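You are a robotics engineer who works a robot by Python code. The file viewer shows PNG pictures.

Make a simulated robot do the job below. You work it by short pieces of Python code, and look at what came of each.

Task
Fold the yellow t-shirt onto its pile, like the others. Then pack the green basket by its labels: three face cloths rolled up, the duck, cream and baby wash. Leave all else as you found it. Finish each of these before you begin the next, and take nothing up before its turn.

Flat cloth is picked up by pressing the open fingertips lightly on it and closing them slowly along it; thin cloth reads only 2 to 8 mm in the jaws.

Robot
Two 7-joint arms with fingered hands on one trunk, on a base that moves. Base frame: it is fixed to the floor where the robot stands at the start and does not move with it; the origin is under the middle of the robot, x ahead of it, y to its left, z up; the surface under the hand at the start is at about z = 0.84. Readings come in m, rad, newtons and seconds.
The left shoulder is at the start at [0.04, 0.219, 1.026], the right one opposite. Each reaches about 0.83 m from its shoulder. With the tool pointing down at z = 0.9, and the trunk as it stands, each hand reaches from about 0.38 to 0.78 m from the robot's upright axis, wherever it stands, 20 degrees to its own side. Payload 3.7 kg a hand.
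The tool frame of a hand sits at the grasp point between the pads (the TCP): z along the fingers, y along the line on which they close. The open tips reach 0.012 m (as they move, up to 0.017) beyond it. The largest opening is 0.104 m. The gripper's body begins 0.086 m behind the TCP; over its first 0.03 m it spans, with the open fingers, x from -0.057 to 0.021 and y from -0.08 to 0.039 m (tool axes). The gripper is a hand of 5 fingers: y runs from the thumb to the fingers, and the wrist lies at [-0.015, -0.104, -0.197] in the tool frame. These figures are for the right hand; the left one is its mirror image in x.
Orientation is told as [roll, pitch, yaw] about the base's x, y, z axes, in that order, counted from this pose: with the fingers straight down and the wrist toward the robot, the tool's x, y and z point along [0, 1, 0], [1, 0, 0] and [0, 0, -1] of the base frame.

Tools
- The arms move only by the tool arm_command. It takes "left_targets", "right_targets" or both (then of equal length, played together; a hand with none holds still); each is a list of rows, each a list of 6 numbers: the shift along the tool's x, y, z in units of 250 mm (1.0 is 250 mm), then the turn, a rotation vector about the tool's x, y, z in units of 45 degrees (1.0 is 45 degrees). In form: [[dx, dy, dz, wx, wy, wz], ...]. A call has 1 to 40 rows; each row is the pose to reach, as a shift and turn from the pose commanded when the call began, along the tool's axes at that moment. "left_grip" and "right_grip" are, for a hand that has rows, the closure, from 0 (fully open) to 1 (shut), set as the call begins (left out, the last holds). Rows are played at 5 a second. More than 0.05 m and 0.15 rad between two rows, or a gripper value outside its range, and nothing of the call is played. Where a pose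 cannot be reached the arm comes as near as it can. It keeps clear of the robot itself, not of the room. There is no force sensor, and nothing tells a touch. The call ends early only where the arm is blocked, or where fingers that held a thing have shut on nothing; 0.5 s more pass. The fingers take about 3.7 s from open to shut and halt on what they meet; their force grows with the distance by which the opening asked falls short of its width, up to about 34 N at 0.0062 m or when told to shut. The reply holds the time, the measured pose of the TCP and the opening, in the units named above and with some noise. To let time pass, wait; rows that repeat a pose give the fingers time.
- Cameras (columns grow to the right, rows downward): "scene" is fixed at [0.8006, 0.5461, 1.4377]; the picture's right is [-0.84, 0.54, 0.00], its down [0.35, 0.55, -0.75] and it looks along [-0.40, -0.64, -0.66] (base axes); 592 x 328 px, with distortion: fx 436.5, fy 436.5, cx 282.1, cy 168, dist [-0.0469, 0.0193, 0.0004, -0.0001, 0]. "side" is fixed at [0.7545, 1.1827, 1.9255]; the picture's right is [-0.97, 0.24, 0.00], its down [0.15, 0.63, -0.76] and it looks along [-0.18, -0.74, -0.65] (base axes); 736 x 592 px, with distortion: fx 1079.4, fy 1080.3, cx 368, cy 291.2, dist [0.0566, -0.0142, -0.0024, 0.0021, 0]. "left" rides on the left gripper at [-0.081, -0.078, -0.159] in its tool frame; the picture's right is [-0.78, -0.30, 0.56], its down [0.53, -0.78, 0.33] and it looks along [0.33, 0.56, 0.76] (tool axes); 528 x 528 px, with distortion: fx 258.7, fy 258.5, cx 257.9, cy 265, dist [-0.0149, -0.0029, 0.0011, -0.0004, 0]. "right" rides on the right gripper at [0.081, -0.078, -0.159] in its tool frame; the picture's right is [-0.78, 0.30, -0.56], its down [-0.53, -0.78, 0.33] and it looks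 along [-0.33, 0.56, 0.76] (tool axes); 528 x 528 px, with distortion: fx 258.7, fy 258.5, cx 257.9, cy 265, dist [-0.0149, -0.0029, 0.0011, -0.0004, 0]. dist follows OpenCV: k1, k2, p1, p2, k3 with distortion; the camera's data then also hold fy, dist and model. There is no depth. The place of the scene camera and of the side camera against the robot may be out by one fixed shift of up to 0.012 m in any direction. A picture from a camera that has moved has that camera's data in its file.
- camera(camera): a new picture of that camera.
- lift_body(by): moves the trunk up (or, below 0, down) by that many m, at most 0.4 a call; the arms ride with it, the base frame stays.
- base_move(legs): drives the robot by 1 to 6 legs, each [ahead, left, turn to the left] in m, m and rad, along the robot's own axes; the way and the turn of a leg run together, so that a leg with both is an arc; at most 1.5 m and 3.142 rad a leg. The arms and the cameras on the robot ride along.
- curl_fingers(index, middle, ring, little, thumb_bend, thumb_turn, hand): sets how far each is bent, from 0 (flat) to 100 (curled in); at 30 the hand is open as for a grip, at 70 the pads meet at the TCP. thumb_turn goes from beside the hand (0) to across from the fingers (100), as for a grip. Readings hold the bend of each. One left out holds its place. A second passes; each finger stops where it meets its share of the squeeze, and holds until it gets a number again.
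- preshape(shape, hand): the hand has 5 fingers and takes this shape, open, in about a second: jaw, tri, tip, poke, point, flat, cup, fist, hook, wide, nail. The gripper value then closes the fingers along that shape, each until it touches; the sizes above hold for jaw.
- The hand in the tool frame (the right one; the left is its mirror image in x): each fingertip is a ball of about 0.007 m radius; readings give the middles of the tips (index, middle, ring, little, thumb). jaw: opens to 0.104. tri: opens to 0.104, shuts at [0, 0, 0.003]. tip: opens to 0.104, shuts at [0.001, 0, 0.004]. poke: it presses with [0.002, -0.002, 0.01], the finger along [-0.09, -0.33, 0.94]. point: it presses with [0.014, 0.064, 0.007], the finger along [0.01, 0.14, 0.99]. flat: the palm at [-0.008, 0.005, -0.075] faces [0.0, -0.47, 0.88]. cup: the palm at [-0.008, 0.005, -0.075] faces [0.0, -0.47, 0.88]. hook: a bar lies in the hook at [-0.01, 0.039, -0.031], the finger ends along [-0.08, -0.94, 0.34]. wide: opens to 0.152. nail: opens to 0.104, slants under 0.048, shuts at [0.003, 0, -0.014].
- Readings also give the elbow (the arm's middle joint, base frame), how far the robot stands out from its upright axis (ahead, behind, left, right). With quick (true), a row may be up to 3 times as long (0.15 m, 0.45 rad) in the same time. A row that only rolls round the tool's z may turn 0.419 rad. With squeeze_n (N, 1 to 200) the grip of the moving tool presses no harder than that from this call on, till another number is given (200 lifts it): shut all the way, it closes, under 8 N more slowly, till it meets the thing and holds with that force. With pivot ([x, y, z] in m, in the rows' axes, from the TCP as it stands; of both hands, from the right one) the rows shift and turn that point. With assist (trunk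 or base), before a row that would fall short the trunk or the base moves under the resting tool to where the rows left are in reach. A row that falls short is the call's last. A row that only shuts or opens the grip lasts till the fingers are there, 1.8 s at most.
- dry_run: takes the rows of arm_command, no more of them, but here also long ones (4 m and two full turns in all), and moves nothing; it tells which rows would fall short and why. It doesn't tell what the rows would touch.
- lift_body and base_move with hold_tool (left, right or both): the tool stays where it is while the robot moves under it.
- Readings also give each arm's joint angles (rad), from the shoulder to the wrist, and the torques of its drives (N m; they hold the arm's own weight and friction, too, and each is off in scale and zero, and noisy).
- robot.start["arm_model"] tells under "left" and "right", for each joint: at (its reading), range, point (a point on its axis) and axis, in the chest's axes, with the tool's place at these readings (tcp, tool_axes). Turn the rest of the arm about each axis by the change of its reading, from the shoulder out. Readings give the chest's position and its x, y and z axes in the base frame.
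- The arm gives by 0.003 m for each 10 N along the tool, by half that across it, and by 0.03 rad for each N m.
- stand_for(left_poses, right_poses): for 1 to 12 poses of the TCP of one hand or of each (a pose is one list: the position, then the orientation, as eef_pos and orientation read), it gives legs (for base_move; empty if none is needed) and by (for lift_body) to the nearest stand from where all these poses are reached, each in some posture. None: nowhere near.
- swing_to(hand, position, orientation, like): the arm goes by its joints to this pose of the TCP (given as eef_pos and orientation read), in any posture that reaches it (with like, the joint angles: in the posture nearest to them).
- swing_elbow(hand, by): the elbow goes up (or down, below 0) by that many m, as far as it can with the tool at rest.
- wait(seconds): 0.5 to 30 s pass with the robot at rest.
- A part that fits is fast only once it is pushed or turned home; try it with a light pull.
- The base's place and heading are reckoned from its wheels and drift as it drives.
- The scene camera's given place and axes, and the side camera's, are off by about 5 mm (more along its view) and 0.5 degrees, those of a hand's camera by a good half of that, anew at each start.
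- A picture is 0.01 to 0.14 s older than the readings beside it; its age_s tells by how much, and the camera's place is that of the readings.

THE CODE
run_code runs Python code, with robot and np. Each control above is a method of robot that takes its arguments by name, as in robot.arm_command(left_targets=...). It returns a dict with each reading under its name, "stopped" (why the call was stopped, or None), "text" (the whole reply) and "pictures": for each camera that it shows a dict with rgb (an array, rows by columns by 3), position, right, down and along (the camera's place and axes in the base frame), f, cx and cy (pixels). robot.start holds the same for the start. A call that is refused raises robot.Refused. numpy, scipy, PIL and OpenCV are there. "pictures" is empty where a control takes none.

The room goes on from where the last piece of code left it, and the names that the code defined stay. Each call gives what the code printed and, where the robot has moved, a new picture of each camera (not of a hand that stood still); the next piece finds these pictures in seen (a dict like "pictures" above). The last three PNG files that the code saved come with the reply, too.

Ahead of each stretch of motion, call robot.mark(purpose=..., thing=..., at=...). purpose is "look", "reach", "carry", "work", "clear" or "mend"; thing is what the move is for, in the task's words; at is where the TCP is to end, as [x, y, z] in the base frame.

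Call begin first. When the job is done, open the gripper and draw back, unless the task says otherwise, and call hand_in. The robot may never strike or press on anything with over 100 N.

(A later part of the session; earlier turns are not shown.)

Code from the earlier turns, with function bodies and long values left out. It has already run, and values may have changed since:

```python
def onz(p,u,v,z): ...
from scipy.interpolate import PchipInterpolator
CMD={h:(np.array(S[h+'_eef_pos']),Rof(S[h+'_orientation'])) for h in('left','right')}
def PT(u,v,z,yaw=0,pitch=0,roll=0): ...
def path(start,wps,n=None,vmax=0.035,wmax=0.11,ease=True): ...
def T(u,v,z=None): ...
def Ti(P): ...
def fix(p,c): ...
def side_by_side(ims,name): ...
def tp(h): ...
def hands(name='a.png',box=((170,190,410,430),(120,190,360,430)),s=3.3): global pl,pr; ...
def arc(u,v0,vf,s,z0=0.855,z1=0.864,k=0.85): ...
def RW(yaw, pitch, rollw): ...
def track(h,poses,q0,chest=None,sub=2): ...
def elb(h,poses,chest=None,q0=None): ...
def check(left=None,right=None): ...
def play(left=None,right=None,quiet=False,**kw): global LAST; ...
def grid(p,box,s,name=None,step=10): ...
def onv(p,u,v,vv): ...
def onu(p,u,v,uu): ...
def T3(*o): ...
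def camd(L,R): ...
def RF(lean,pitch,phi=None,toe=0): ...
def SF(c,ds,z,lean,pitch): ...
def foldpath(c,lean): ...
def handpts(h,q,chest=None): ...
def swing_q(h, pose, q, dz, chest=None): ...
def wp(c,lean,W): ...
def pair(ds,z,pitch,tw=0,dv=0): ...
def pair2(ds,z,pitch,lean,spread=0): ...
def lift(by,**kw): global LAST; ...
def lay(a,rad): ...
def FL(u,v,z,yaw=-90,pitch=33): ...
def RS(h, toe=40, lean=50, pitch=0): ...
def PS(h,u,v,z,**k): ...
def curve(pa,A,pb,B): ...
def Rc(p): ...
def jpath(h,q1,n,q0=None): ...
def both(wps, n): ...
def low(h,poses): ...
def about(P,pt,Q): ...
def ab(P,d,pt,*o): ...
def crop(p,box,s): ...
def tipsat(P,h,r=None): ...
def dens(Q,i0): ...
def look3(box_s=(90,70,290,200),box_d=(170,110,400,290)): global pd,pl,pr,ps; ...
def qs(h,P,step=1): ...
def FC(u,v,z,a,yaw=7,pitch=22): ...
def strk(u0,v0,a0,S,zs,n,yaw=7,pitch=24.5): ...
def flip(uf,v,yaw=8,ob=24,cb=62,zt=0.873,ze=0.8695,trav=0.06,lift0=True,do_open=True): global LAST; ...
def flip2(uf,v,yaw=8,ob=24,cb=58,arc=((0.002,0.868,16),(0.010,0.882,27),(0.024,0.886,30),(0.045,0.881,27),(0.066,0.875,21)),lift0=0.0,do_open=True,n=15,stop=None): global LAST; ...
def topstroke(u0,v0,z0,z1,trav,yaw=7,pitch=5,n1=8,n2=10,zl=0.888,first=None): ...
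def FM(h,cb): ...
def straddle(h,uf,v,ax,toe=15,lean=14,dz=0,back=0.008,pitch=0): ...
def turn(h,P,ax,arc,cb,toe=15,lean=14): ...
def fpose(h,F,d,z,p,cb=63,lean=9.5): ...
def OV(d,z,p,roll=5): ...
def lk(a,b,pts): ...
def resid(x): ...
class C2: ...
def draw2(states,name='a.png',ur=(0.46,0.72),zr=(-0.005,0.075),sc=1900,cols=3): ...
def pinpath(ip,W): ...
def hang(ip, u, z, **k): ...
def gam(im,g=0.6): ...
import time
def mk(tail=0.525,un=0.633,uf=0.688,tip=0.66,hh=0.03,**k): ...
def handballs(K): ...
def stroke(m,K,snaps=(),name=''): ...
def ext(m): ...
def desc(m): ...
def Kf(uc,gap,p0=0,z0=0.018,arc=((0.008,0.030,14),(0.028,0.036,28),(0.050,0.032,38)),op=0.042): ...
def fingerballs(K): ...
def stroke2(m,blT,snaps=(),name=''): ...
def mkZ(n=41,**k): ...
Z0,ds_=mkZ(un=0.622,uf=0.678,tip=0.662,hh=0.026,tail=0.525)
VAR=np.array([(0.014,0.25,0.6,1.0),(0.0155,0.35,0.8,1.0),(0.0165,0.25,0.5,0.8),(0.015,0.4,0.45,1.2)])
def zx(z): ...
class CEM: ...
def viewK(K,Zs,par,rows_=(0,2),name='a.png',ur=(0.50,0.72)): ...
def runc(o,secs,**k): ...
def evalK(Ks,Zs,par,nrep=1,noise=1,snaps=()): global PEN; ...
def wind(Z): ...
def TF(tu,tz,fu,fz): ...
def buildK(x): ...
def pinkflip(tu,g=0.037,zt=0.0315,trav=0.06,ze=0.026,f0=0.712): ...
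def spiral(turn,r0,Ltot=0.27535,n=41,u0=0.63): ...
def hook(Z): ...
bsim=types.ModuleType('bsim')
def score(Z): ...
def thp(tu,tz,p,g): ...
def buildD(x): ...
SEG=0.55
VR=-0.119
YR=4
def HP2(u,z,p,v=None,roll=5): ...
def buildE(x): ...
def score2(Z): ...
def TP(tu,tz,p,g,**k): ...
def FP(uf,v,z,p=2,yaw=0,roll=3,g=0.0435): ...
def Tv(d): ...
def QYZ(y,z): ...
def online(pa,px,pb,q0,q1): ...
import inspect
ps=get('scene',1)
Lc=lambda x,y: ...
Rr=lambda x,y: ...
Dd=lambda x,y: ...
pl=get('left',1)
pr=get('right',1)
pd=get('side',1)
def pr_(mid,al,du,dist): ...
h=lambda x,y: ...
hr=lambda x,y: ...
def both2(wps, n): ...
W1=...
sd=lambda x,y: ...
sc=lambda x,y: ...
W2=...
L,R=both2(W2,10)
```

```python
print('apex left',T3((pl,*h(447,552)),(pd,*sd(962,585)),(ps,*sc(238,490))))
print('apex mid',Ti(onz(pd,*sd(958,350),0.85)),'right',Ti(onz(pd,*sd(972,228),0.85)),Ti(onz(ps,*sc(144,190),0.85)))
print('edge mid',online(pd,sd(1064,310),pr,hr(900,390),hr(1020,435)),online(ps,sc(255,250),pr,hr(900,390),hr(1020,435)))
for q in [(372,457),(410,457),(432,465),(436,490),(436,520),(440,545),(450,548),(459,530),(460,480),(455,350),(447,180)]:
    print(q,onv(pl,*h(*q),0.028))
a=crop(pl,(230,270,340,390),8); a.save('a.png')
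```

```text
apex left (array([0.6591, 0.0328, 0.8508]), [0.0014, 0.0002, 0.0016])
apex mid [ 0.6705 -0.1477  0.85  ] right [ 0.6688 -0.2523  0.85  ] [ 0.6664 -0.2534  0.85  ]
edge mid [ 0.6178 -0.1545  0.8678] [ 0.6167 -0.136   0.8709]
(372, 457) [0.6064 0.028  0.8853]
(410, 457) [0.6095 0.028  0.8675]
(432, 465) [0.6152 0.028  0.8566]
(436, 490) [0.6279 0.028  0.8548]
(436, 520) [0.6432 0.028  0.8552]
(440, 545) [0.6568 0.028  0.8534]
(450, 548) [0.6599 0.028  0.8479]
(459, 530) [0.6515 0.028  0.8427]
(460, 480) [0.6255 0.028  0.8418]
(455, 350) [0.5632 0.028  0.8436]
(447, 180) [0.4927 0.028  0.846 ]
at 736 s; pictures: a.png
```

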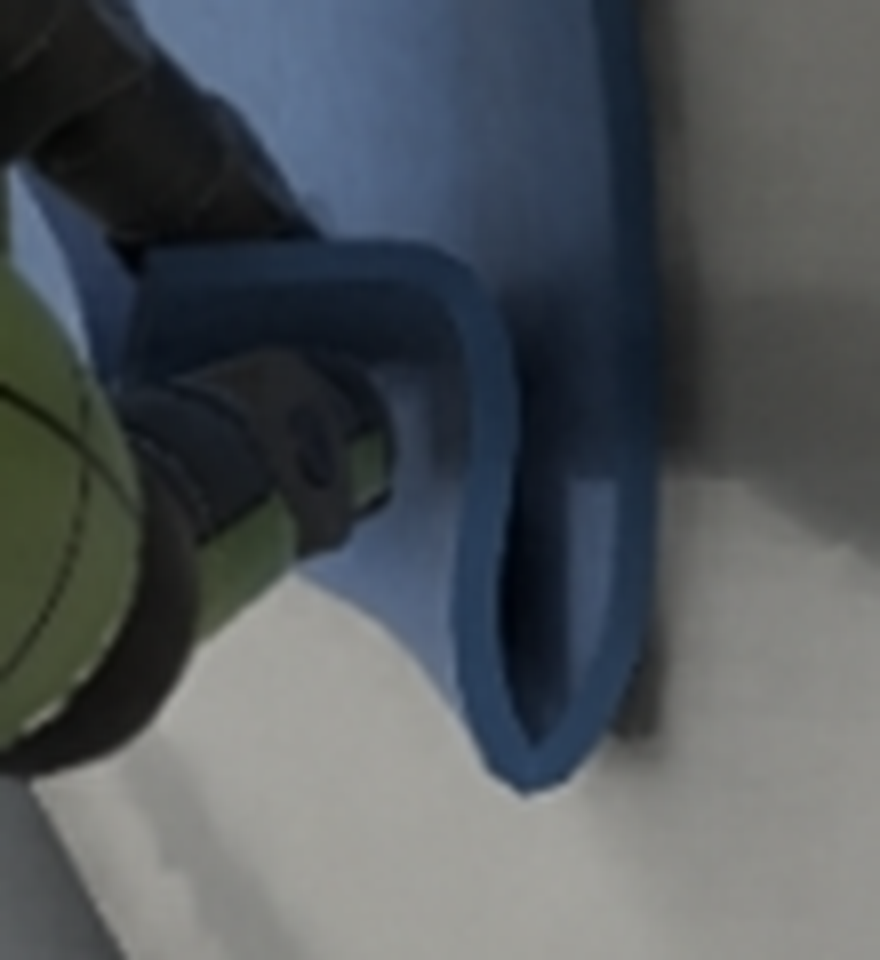

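```python
W3=[(0.642,0.867,0.120,-134,43,8,18,31,0.004)]
L,R=both2(W3,5)
r=play(L,R)
look3((110,60,310,190),(190,110,420,290))
crop(pl,(230,270,340,390),8).save('a.png')
```

```text
left T [0.6456 0.0105 0.8675] err [-0.0004  0.0015  0.0005] ang [-0.1  0.2  0.1] w 0.0 elbow [0.3607 0.2939 1.0599] 
   q [1.171, 0.297, -1.223, 0.838, 2.073, -1.141, -2.37] tau [11.69, 0.99, 5.9, 3.29, 1.23, 0.22, -0.2] 
   idx [-0.0009, 0.0059, 0.0062] [0.6441 0.0038 0.8624] th [-0.0004, -0.0089, 0.0025] [0.6528 0.0159 0.8654] [68.0, 100.0, 100.0, 100.0, 68.0, 100.0]
right T [ 0.6418 -0.2298  0.8672] err [-0.0002  0.0012  0.0002] ang [ 0.   0.3 -0.1] w 0.0 elbow [ 0.2053 -0.4514  0.9991] 
   q [0.579, 0.867, -0.881, 1.712, -0.033, -0.539, 1.47] tau [10.38, 5.95, 5.67, 3.41, -0.61, 0.67, 0.13] 
   idx [0.0016, 0.0089, 0.0058] [ 0.6523 -0.2277  0.8676] th [0.0006, -0.0069, 0.0039] [ 0.638  -0.2271  0.8608] [65.0, 100.0, 100.0, 100.0, 70.0, 100.0]
at 738 s; pictures: scene, right, left, side, h.png, s.png, a.png
```

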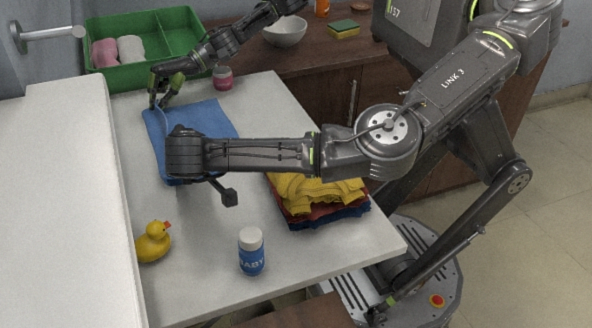

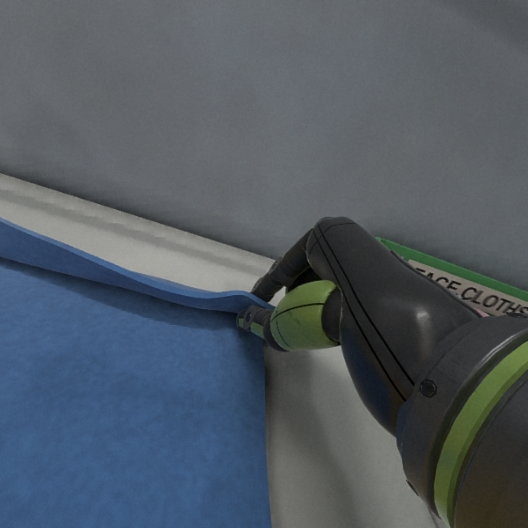

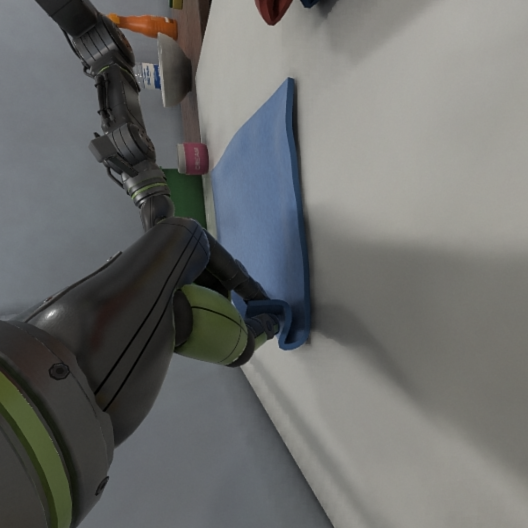

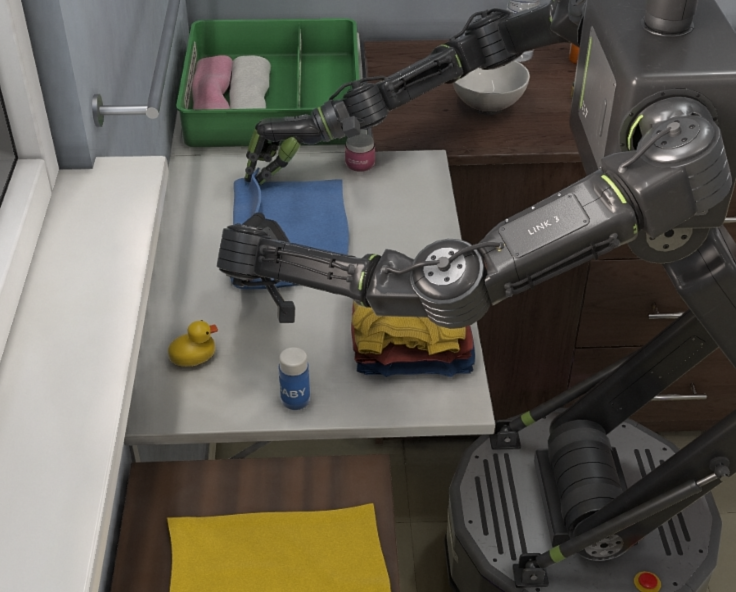

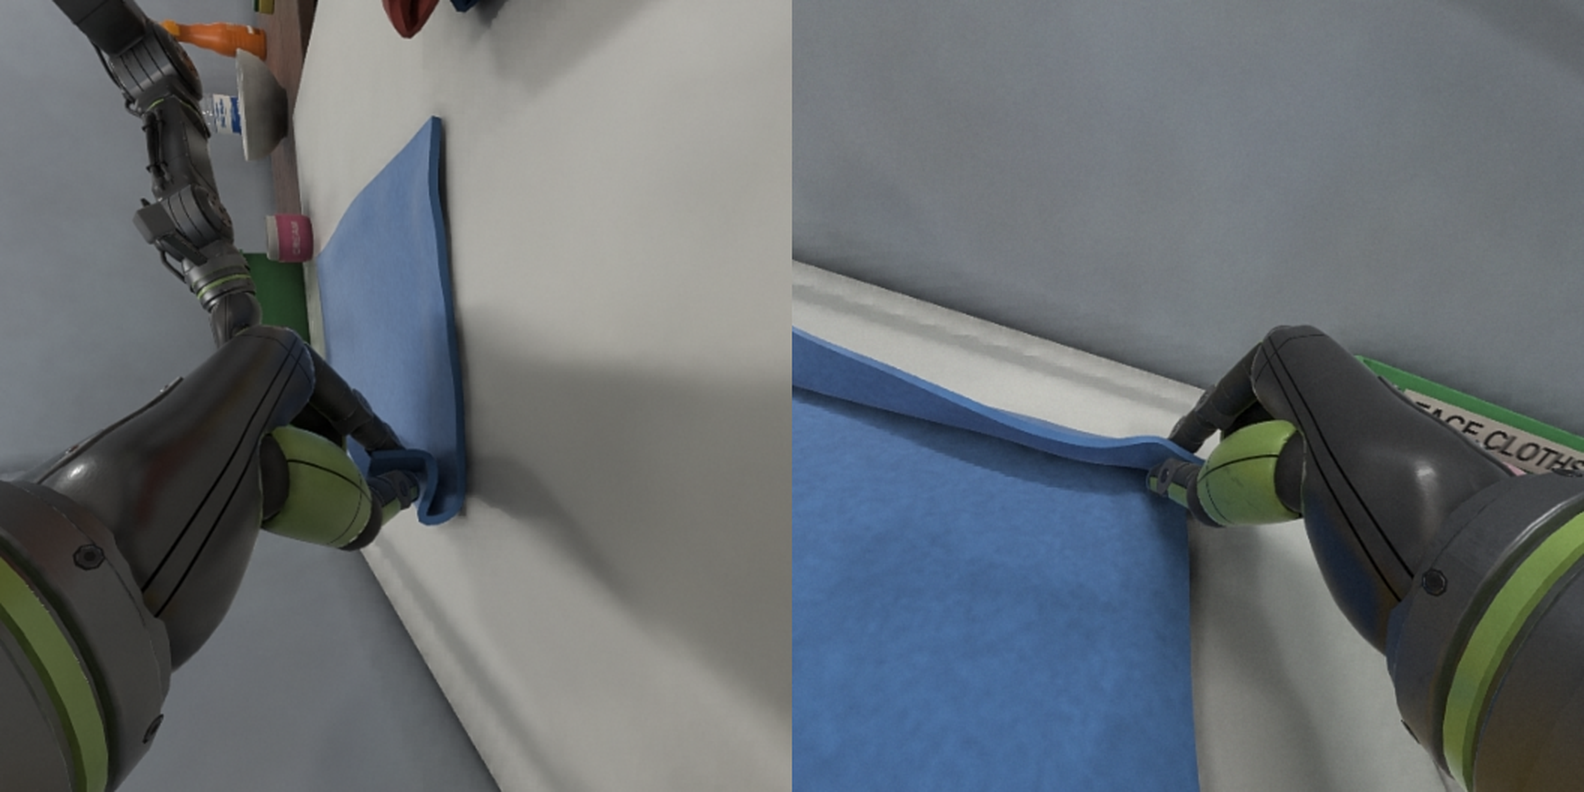

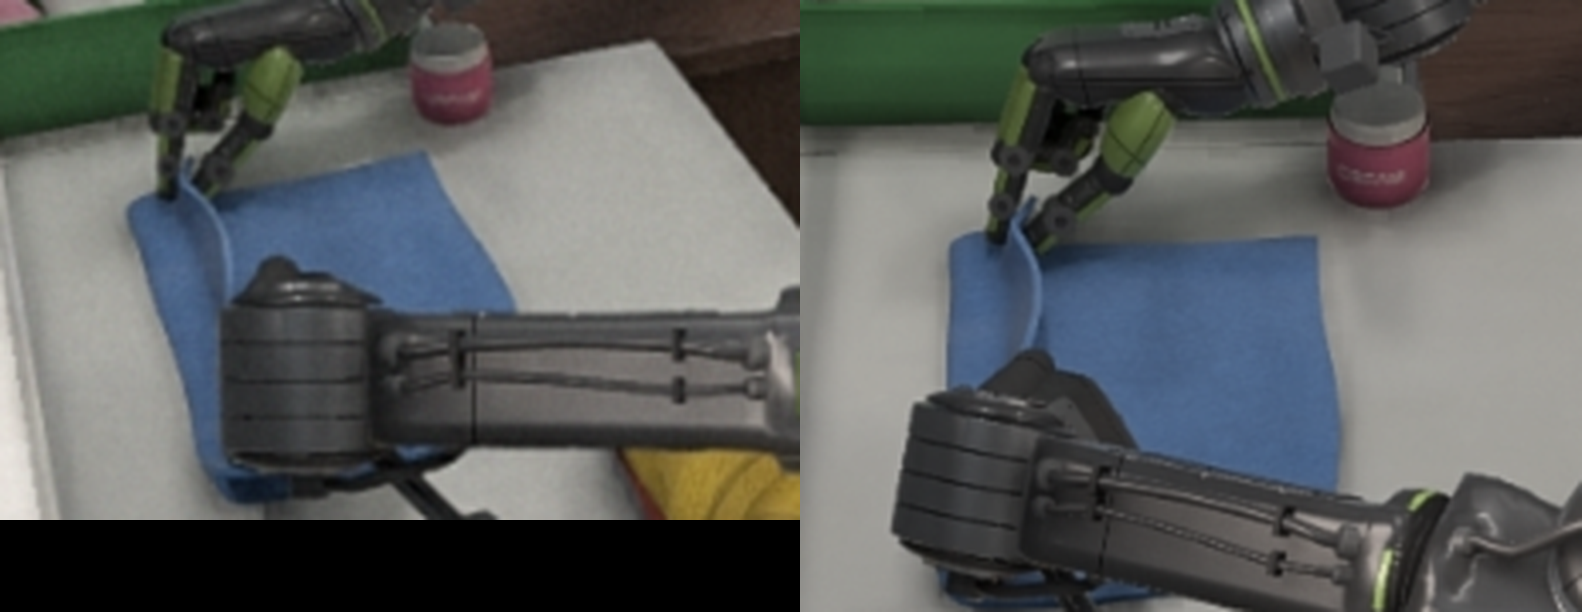

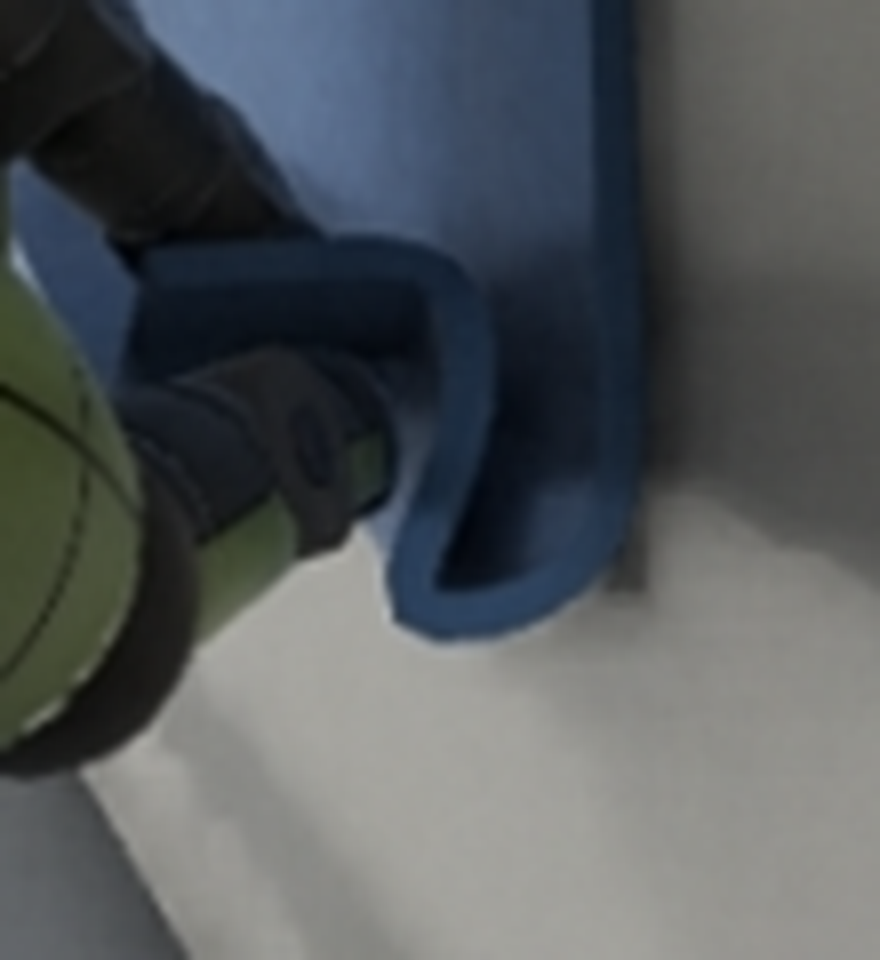

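```python
Lp=PT(0.60,0.08,0.935,-130,0,41)
robot.mark(purpose='clear',thing='blue face cloth',at=list(Lp[0]))
L=[CMD['left']]*3+path(CMD['left'],[PT(0.628,0.03,0.878,-134,0,43),Lp],n=9)
R=[CMD['right']]*3+path(CMD['right'],[PS('right',0.632,-0.256,0.877,toe=8,lean=17,pitch=28),PS('right',0.635,-0.258,0.92,toe=5,lean=12,pitch=18)],n=9)
if check(L,R):
    r=play(L,R,left_grip=0.8,right_grip=0.8)
    look3((110,60,310,190),(190,110,420,290))
```

```text
left elbow lowest [0.3596 0.3018 1.0592] last [0.3271 0.39   1.0866] v range 0.2879 0.39 wrist last [0.5768 0.2359 1.0936] maxerr 0.0001 q [ 1.21  0.64 -1.22  1.31  2.06 -1.11 -2.08]
right elbow lowest [ 0.2072 -0.4525  0.9963] last [ 0.2363 -0.478   1.0715] v range -0.4793 -0.4525 wrist last [ 0.4727 -0.3043  1.0668] maxerr 0.0000 q [ 0.96  0.99 -1.1   1.77  0.57 -0.79  1.12]
every row is in reach
left T [0.5997 0.0817 0.9356] err [-0.0003  0.0017  0.0006] ang [-0.1  0.1 -0.2] w 0.0185 elbow [0.3258 0.3938 1.0881] 
   q [1.222, 0.642, -1.236, 1.323, 2.072, -1.105, -2.08] tau [9.99, 2.27, 7.83, 2.29, 1.19, 0.36, -0.26] 
   idx [-0.0004, 0.0173, 0.0035] [0.5901 0.0672 0.9327] th [0.0, -0.0183, 0.0027] [0.6129 0.0945 0.9335] [61.0, 93.0, 95.0, 96.0, 62.0, 100.0]
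right T [ 0.6348 -0.2561  0.9201] err [-0.0002  0.0019  0.0001] ang [ 0.1  0.  -0. ] w 0.0229 elbow [ 0.2328 -0.4753  1.0698] 
   q [0.937, 0.993, -1.07, 1.778, 0.572, -0.803, 1.107] tau [11.42, 5.66, 6.24, 2.06, -0.57, 0.83, 0.05] 
   idx [-0.0005, 0.0174, 0.0041] [ 0.6526 -0.2573  0.9215] th [0.0003, -0.0175, 0.0031] [ 0.6192 -0.2537  0.9119] [62.0, 93.0, 95.0, 96.0, 61.0, 100.0]
at 742 s; pictures: scene, right, left, side, h.png, s.png
```

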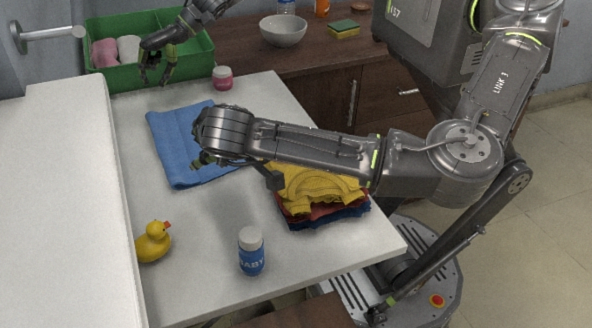

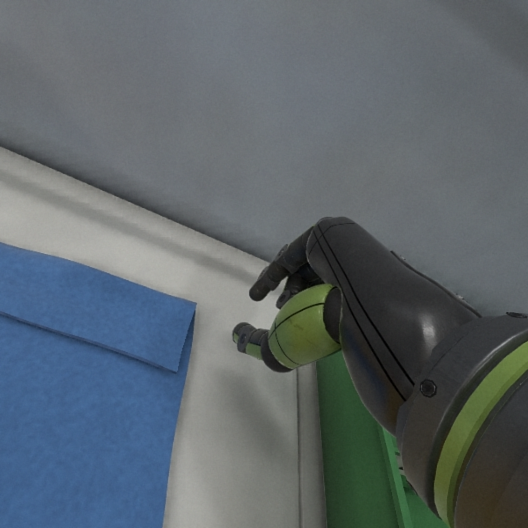

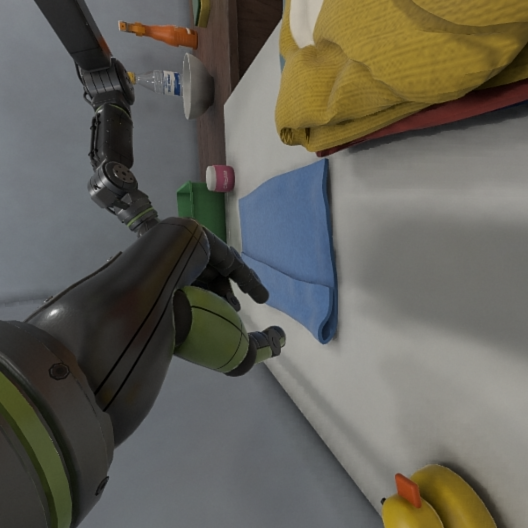

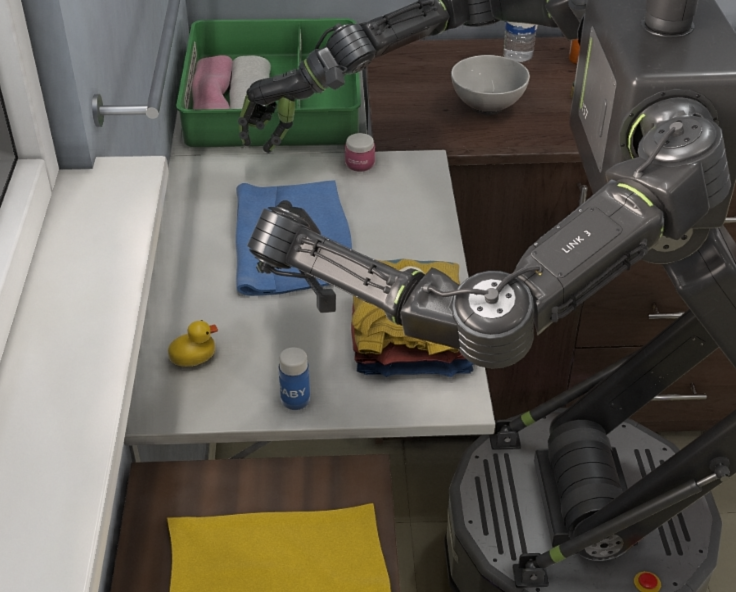

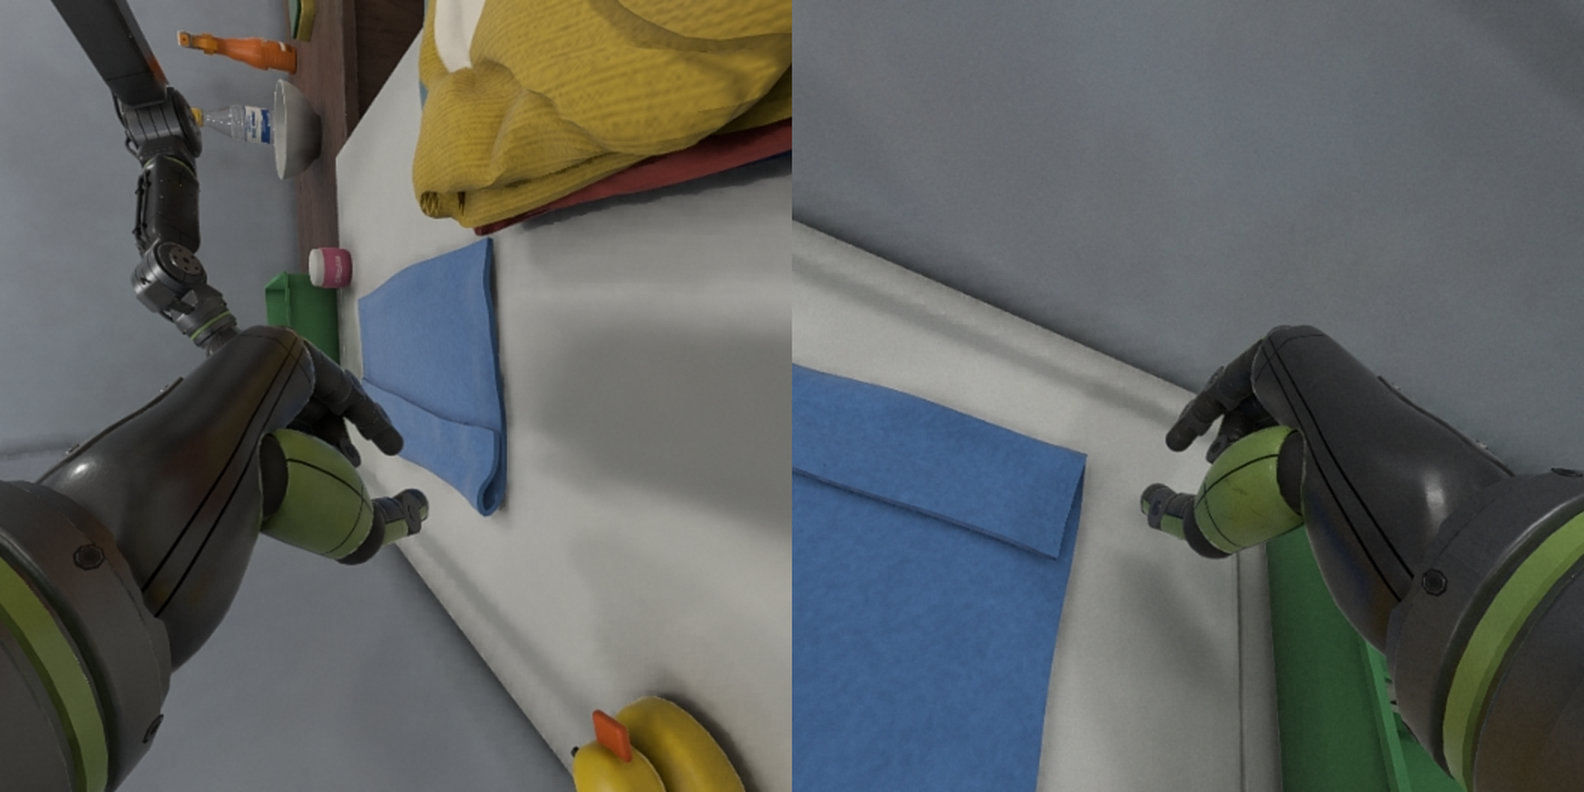

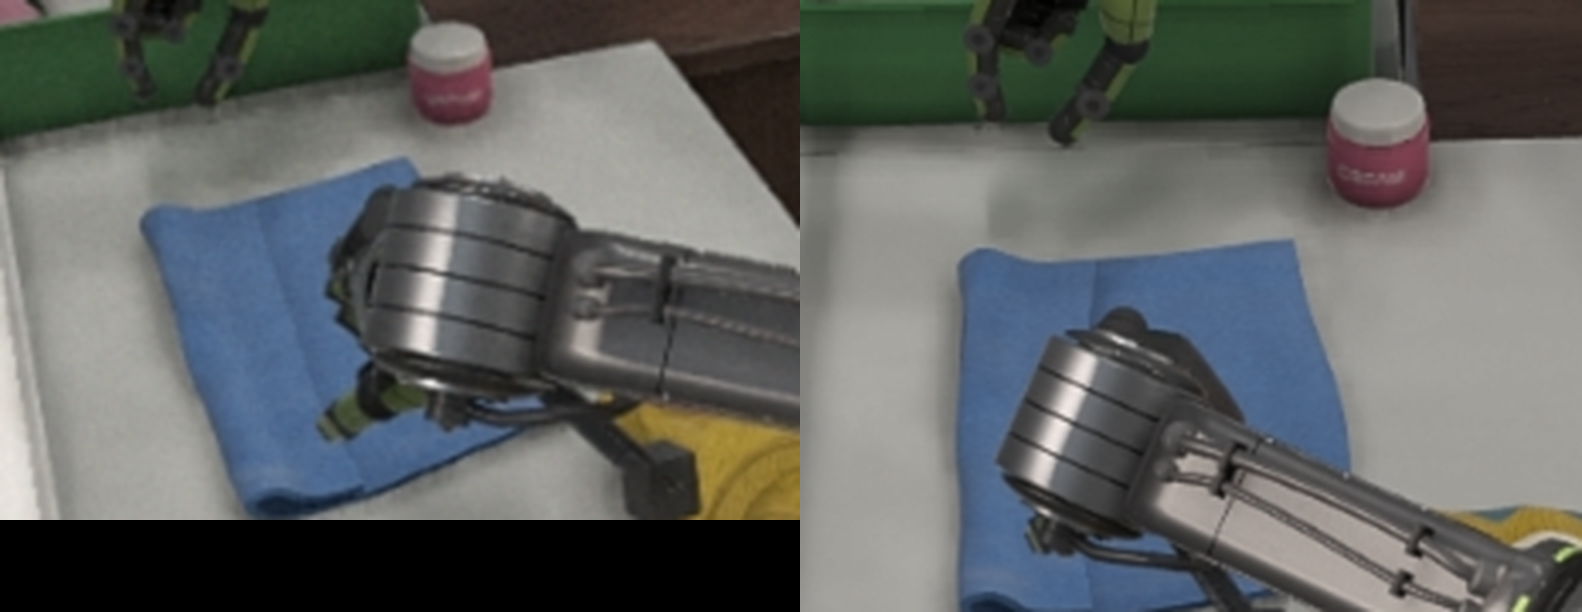

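```python
for nm,q,z in [('far right',(1086,454),0.85),('tip right',(1057,558),0.849),('far mid',(900,392),0.851),('far mid2',(795,364),0.851),('tip mid',(795,474),0.849),('side',(1040,780),0.843)]:
    print(nm,Ti(onz(pr,*hr(*q),z)))
for nm,q,z in [('near right',(1294,240),0.8435),('far right',(958,262),0.85),('far mid',(958,450),0.85),('far left',(958,600),0.85),('tip right',(1093,262),0.849),('tip left',(1066,600),0.849),('near mid',(1349,450),0.846)]:
    print('side',nm,Ti(onz(pd,*sd(*q),z)))
print('left: near',Ti(onz(pl,*h(490,240),0.843)),'tip',Ti(onz(pl,*h(497,432),0.849)),'apex',Ti(onz(pl,*h(487,515),0.848)))
print('scene', Ti(onz(ps,*sc(362,490),0.849)),Ti(onz(ps,*sc(245,500),0.85)))
print(VR,YR)
im=crop(pl,(280,250,380,370),8); im.save('a.png')
```

```text
far right [ 0.6777 -0.2192  0.85  ]
tip right [ 0.6059 -0.2237  0.849 ]
far mid [ 0.6715 -0.1027  0.851 ]
far mid2 [ 0.6641 -0.0499  0.851 ]
tip mid [ 0.6065 -0.094   0.849 ]
side [ 0.5216 -0.2463  0.843 ]
side near right [ 0.5044 -0.2449  0.8435]
side far right [ 0.6744 -0.2224  0.85  ]
side far mid [ 0.6664 -0.0681  0.85  ]
side far left [0.6606 0.0419 0.85  ]
side tip right [ 0.6064 -0.2214  0.849 ]
side tip left [0.612  0.0425 0.849 ]
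side near mid [ 0.4811 -0.0663  0.846 ]
left: near [0.4793 0.0261 0.843 ] tip [0.6009 0.0476 0.849 ] apex [0.6649 0.0386 0.848 ]
scene [0.602  0.0544 0.849 ] [0.6576 0.0425 0.85  ]
-0.119 4
at 742 s; pictures: a.png
```

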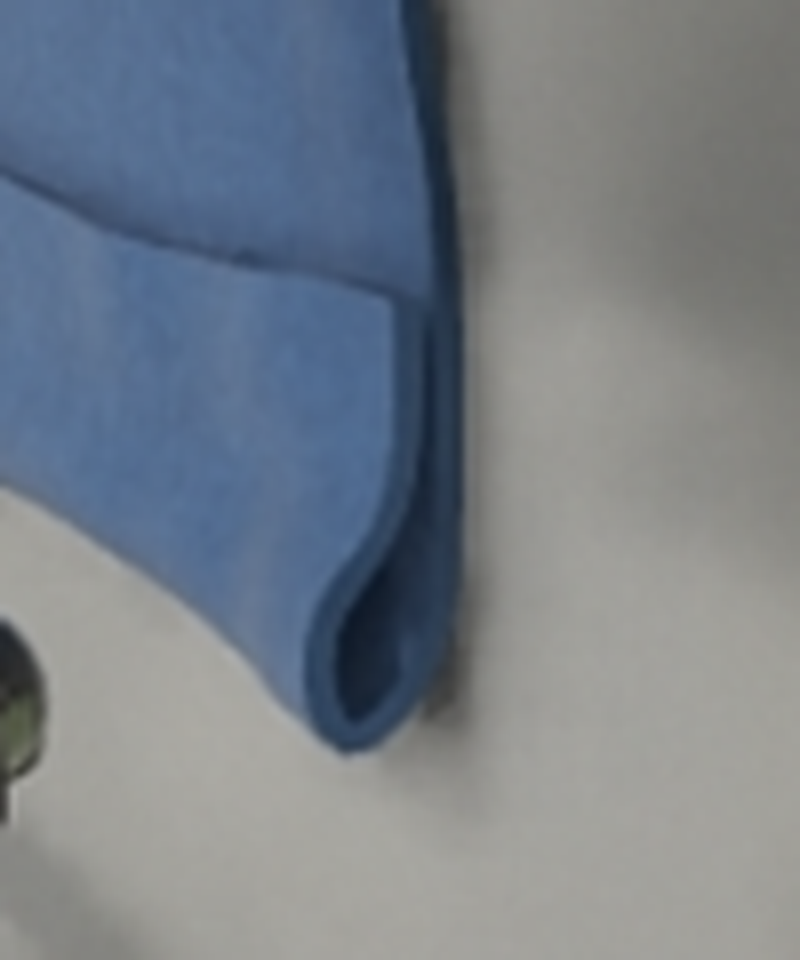

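```python
print(SEG,ds_)
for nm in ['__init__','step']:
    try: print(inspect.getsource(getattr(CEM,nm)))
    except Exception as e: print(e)
print([n for n in dir(bsim) if not n.startswith('_')])
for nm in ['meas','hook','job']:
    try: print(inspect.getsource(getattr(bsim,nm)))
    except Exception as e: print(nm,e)
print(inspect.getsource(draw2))
def resamp(pts,n=37):
    z=np.array([complex(*p) for p in pts]); d=np.r_[0,np.cumsum(abs(np.diff(z)))]; sx=d[-1]-np.arange(n)[::-1]*ds_
    f=PchipInterpolator(d,np.c_[z.real,z.imag],extrapolate=True)(sx); return f[:,0]+1j*f[:,1]
Zb=resamp([(0.40,0.00275),(0.5,0.00275),(0.63,0.00275),(0.65,0.003),(0.661,0.006),(0.6655,0.012),(0.661,0.018),(0.65,0.019),(0.635,0.012),(0.62,0.009),(0.606,0.0085)])
print(Zb[0],Zb[-1])
```

```text
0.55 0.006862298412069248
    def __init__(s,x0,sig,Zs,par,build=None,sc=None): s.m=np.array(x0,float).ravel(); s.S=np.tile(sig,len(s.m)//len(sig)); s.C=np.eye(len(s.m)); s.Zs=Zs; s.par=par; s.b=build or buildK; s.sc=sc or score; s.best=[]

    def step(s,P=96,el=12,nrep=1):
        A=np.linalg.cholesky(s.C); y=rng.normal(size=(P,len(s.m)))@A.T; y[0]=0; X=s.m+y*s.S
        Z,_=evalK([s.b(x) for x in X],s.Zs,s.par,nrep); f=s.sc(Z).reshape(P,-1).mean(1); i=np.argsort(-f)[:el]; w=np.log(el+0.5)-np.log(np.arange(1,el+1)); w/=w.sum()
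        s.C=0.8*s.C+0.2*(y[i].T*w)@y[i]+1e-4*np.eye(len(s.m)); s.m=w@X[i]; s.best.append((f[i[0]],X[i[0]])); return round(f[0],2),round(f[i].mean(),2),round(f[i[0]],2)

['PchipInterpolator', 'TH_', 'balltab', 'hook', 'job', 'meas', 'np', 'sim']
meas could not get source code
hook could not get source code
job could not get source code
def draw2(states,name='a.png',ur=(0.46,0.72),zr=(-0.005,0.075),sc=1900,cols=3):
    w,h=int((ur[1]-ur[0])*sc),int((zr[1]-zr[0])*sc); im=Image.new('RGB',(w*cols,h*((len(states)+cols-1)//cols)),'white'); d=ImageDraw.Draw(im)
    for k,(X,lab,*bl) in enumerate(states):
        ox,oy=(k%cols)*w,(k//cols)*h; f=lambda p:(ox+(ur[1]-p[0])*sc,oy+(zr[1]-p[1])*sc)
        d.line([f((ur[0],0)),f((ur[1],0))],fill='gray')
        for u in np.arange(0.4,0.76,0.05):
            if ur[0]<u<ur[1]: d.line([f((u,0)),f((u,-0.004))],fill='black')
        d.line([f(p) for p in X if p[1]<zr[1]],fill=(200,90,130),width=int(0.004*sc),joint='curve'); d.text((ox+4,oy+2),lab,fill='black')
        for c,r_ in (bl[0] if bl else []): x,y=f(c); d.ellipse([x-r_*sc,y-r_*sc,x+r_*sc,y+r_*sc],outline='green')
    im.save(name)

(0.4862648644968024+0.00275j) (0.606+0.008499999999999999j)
at 742 s; pictures: none, as the robot has not moved
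```

```python
def strokeA(tu,trav=0.10,hz=0.0,g=0.0135,pre=None,z0=0.021):
    c=tu+0.012; k=trav/0.10
    W=[thp(tu,z0,-18,0.023)] if pre is None else pre
    W=list(W)+[(c,0.016,-20,g),(c-0.007,0.028+hz/2,-14,g),(c-0.025*k,0.042+hz,-2,g),(c-0.05*k,0.045+hz,10,g),(c-0.08*k,0.040+hz/2,22,g),(c-trav,0.031,30,g),(c-trav-0.012,0.026,24,0.022)]
    return buildK(W)
Zs=np.tile(Zb,(4,1))
t0=time.time()
Ks=[];lab=[]
for tu in [0.635,0.645]:
    for trav in [0.07,0.085,0.10,0.115]:
        for hz in [-0.008,0.0,0.008]:
            Ks.append(strokeA(tu,trav,hz)); lab.append((tu,trav,hz))
Z,_=evalK(Ks,Zs,VAR,noise=1); print(time.time()-t0)
M=np.array(bsim.meas(Z)).reshape(4,len(Ks),4)
for i,l in enumerate(lab): print(l,M[0,i].round(0),M[1,i].round(3),M[2,i].round(3))
draw2([(zx(Z[4*i+1]),str(l)) for i,l in enumerate(lab)],ur=(0.47,0.69),zr=(-0.005,0.05),cols=4,sc=1700)
```

```text
2.960176706314087
(0.635, 0.07, -0.008) [181. 360. 180. 360.] [0.045 0.055 0.069 0.055] [0.096 0.101 0.108 0.099]
(0.635, 0.07, 0.0) [180. 181. 180. 184.] [0.065 0.046 0.064 0.047] [0.117 0.09  0.119 0.087]
(0.635, 0.07, 0.008) [180. 179. 180. 180.] [0.064 0.043 0.063 0.048] [0.121 0.094 0.12  0.083]
(0.635, 0.085, -0.008) [360. 360. 180. 360.] [0.06  0.059 0.072 0.061] [0.098 0.096 0.102 0.091]
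(0.635, 0.085, 0.0) [180. 361. 180. 360.] [0.065 0.059 0.064 0.06 ] [0.119 0.096 0.117 0.092]
(0.635, 0.085, 0.008) [180. 360. 180. 360.] [0.064 0.058 0.063 0.06 ] [0.12  0.099 0.12  0.09 ]
(0.635, 0.1, -0.008) [361. 360. 180. 360.] [0.064 0.065 0.083 0.071] [0.091 0.079 0.08  0.074]
(0.635, 0.1, 0.0) [360. 360. 180. 360.] [0.064 0.065 0.067 0.07 ] [0.09  0.078 0.113 0.075]
(0.635, 0.1, 0.008) [180. 360. 180. 360.] [0.066 0.063 0.063 0.067] [0.116 0.08  0.12  0.076]
(0.635, 0.115, -0.008) [360. 360. 179. 360.] [0.071 0.072 0.059 0.076] [0.068 0.064 0.048 0.06 ]
(0.635, 0.115, 0.0) [360. 360. 180. 360.] [0.07  0.073 0.068 0.076] [0.069 0.063 0.111 0.056]
(0.635, 0.115, 0.008) [180. 360. 180. 360.] [0.066 0.073 0.064 0.076] [0.115 0.063 0.119 0.058]
(0.645, 0.07, -0.008) [180. 180. 180. 180.] [0.043 0.064 0.07  0.074] [0.1   0.119 0.107 0.099]
(0.645, 0.07, 0.0) [180. 180. 180. 180.] [0.063 0.062 0.064 0.064] [0.122 0.124 0.118 0.118]
(0.645, 0.07, 0.008) [180. 180. 180. 180.] [0.064 0.06  0.063 0.067] [0.12  0.127 0.12  0.113]
(0.645, 0.085, -0.008) [360. 360. 180. 180.] [0.055 0.055 0.07  0.081] [0.091 0.102 0.106 0.085]
(0.645, 0.085, 0.0) [180. 180. 180. 180.] [0.063 0.064 0.064 0.064] [0.123 0.12  0.119 0.119]
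(0.645, 0.085, 0.008) [180. 180. 180. 180.] [0.064 0.06  0.063 0.065] [0.121 0.127 0.12  0.116]
(0.645, 0.1, -0.008) [360. 360. 180. 179.] [0.054 0.061 0.071 0.054] [0.106 0.087 0.105 0.061]
(0.645, 0.1, 0.0) [180. 180. 180. 180.] [0.064 0.063 0.067 0.063] [0.12  0.121 0.113 0.122]
(0.645, 0.1, 0.008) [180. 180. 180. 180.] [0.062 0.064 0.064 0.064] [0.125 0.12  0.119 0.119]
(0.645, 0.115, -0.008) [347. 360. 180. 184.] [0.061 0.065 0.071 0.066] [0.109 0.077 0.104 0.047]
(0.645, 0.115, 0.0) [180. 180. 180. 360.] [0.067 0.06  0.067 0.067] [0.113 0.126 0.113 0.069]
(0.645, 0.115, 0.008) [180. 180. 180. 180.] [0.062 0.064 0.064 0.063] [0.124 0.12  0.119 0.122]
at 742 s; pictures: a.png
```

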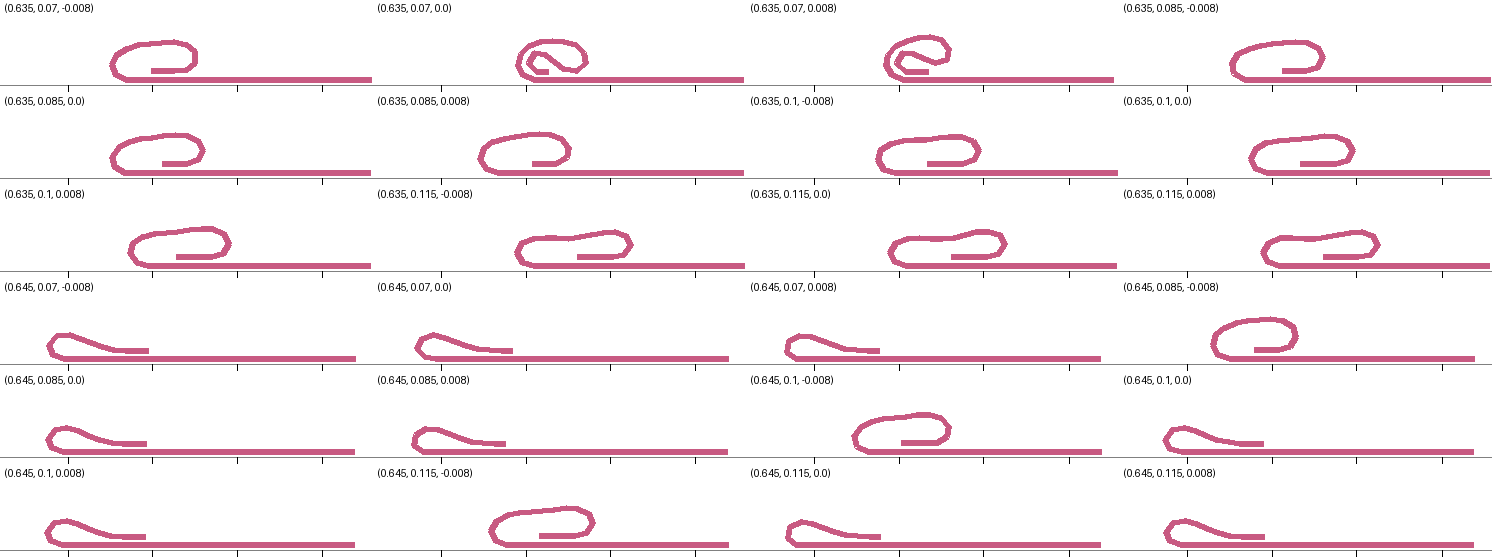

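```python
def buildK2(x):
    W=np.array(x).reshape(-1,4).copy()
    W[:,2]=np.clip(W[:,2],-20,42); W[:,3]=np.clip(W[:,3],0.0115,0.055)
    a=np.radians(W[:,2]); zt=W[:,1]-W[:,3]*np.sin(a)-0.0035*np.cos(a); zf=W[:,1]+W[:,3]*np.sin(a)-0.0035*np.cos(a)
    W[:,1]+=np.maximum(0,np.maximum(0.0135-zt,0.0085-zf))
    W=np.r_[[W[0]+[0,0.03,0,0]],W,[W[-1]+[0,0.035,0,0.003]]]
    return np.c_[np.arange(len(W))*SEG,W[:,:3],-W[:,3],W[:,3]]
def buildF(x):
    tu,c,d1,z1,p1,d2,z2,p2,d3,z3,p3,d4,z4,p4=x; g=0.0118
    W=[thp(tu,0.021,-18,0.023),(c,0.015,-20,g),(c-d1,z1,p1,g),(c-d2,z2,p2,g),(c-d3,z3,p3,g),(c-d4,z4,p4,0.022)]
    return buildK2(W)
def scoreF(Z):
    tu,w,tail,u=bsim.meas(Z); ok=np.clip((tu-200)/140,0,1)
    return np.nan_to_num(ok*(1+20*(np.minimum(tail,0.14)-0.08))-400*np.maximum(PEN[:,0]-0.0028,0),nan=0)
x0=[0.637,0.648,0.012,0.03,-8,0.045,0.036,14,0.07,0.03,30,0.082,0.026,24]
sg=[0.004,0.004,0.005,0.004,6,0.007,0.004,6,0.008,0.004,6,0.009,0.004,6]
o1=CEM(x0,sg,Zs,VAR,build=buildF,sc=scoreF)
runc(o1,70,P=64,el=10)
print(o1.m.round(4))
Z=viewK(buildF(o1.m),Zs,VAR,ur=(0.50,0.70))
```

```text
0.71/1.24/1.54 1.17/1.47/1.63 1.18/1.46/1.61 1.59/1.55/1.62 1.16/1.56/1.64 1.47/1.58/1.63 1.17/1.56/1.74 1.21/1.61/1.76 1.57/1.62/1.67 1.58/1.60/1.66 1.36/1.67/1.75 1.62/1.66/1.78 1.70/1.71/1.76 1.70/1.70/1.75 1.73/1.72/1.75 1.75/1.74/1.77 
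[ 6.38400e-01  6.58900e-01  5.40000e-03  2.71000e-02 -1.56657e+01
  4.15000e-02  4.16000e-02  1.68210e+00  8.91000e-02  2.48000e-02
  2.31701e+01  7.71000e-02  1.27000e-02  2.75193e+01]
[[ 6.61400e-01  1.89000e-02 -1.80000e+01 -2.30000e-02  2.30000e-02]
 [ 6.58900e-01  1.58000e-02 -2.00000e+01 -1.18000e-02  1.18000e-02]
 [ 6.53400e-01  2.71000e-02 -1.56657e+01 -1.18000e-02  1.18000e-02]
 [ 6.17300e-01  4.16000e-02  1.68210e+00 -1.18000e-02  1.18000e-02]
 [ 5.69800e-01  2.48000e-02  2.31701e+01 -1.18000e-02  1.18000e-02]
 [ 5.81800e-01  2.68000e-02  2.75193e+01 -2.20000e-02  2.20000e-02]]
[[3.58701e+02 3.56768e+02 3.38566e+02 3.57625e+02]
 [5.20000e-02 5.10000e-02 4.90000e-02 5.20000e-02]
 [1.21000e-01 1.19000e-01 1.22000e-01 1.18000e-01]
 [6.29000e-01 6.27000e-01 6.28000e-01 6.27000e-01]]
at 742 s; pictures: a.png
```

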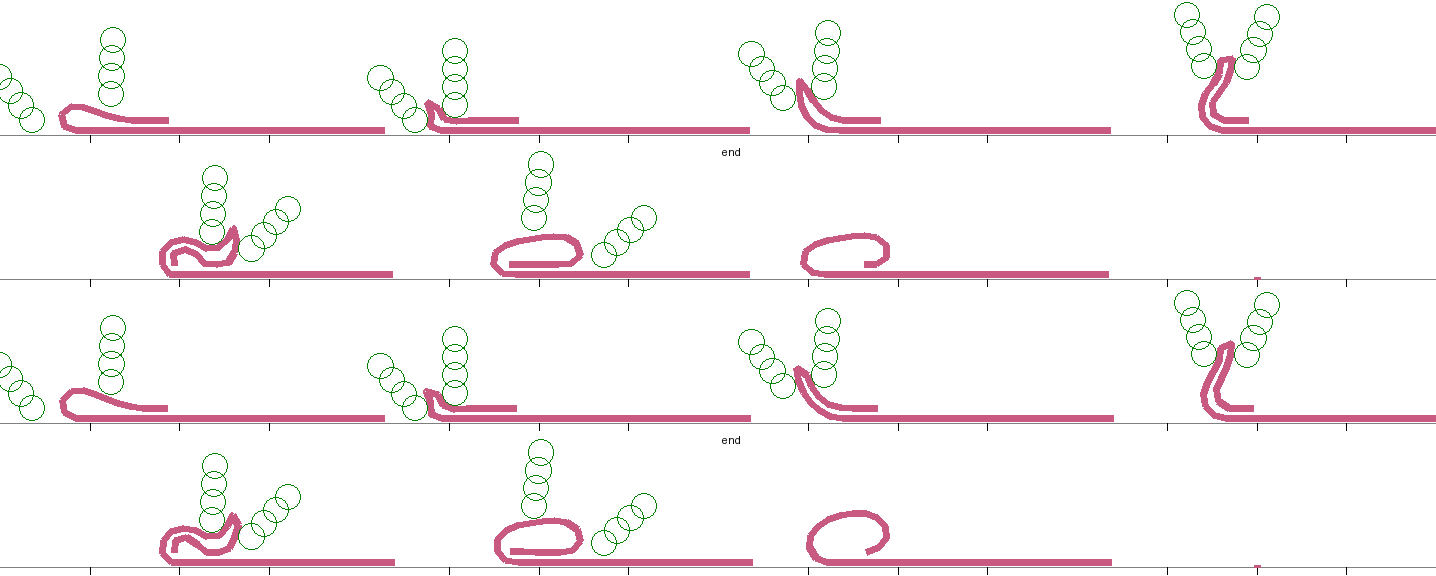

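```python
VR=-0.085; YR=4
def HP2(u,z,p,v=None,roll=5): return PT(u,(VR+(u-0.66)*0.085) if v is None else v,0.838+0.004+z,YR,p,roll)
S0=TP(0.641,0.0235,-17,0.023)
robot.mark(purpose='reach',thing='blue face cloth',at=list(S0[0]))
r=robot.preshape(shape='jaw',hand='right'); LAST=r
R=path(CMD['right'],[HP2(0.655,0.06,-3,v=-0.15),HP2(0.664,0.042,-15),S0],n=13)
if check(right=R):
    r=play(right=R,right_grip=0.70,squeeze_n=10)
    print(tipsat(CMD['right'],'right'))
    look3((110,60,310,190),(190,110,420,290))
```

```text
right elbow lowest [ 0.2464 -0.4699  1.0691] last [ 0.3765 -0.278   1.0828] v range -0.4699 -0.278 wrist last [ 0.6235 -0.1196  1.0793] maxerr 0.0000 q [ 1.26  0.24 -1.24  0.92  1.04 -1.25  0.62]
every row is in reach
right T [ 0.6649 -0.0836  0.862 ] err [ 0.0009  0.001  -0.0001] ang [ 0.1 -0.1  0. ] w 0.0303 elbow [ 0.3745 -0.2803  1.0841] 
   q [1.258, 0.251, -1.237, 0.942, 1.045, -1.25, 0.628] tau [17.36, 0.8, 4.25, 2.12, -0.09, 0.59, 0.02] 
   idx [0.0067, 0.0229, 0.0043] [ 0.6852 -0.0751  0.8518] th [0.0003, -0.0239, 0.0031] [ 0.6412 -0.0847  0.866 ] [58.0, 58.0, 58.0, 58.0, 58.0, 100.0]
[[ 0.6843 -0.0762  0.8519]
 [ 0.6851 -0.0936  0.8511]
 [ 0.6872 -0.1108  0.854 ]
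 [ 0.6929 -0.1257  0.862 ]
 [ 0.6403 -0.0857  0.8662]]
at 747 s; pictures: scene, right, side, h.png, s.png
```

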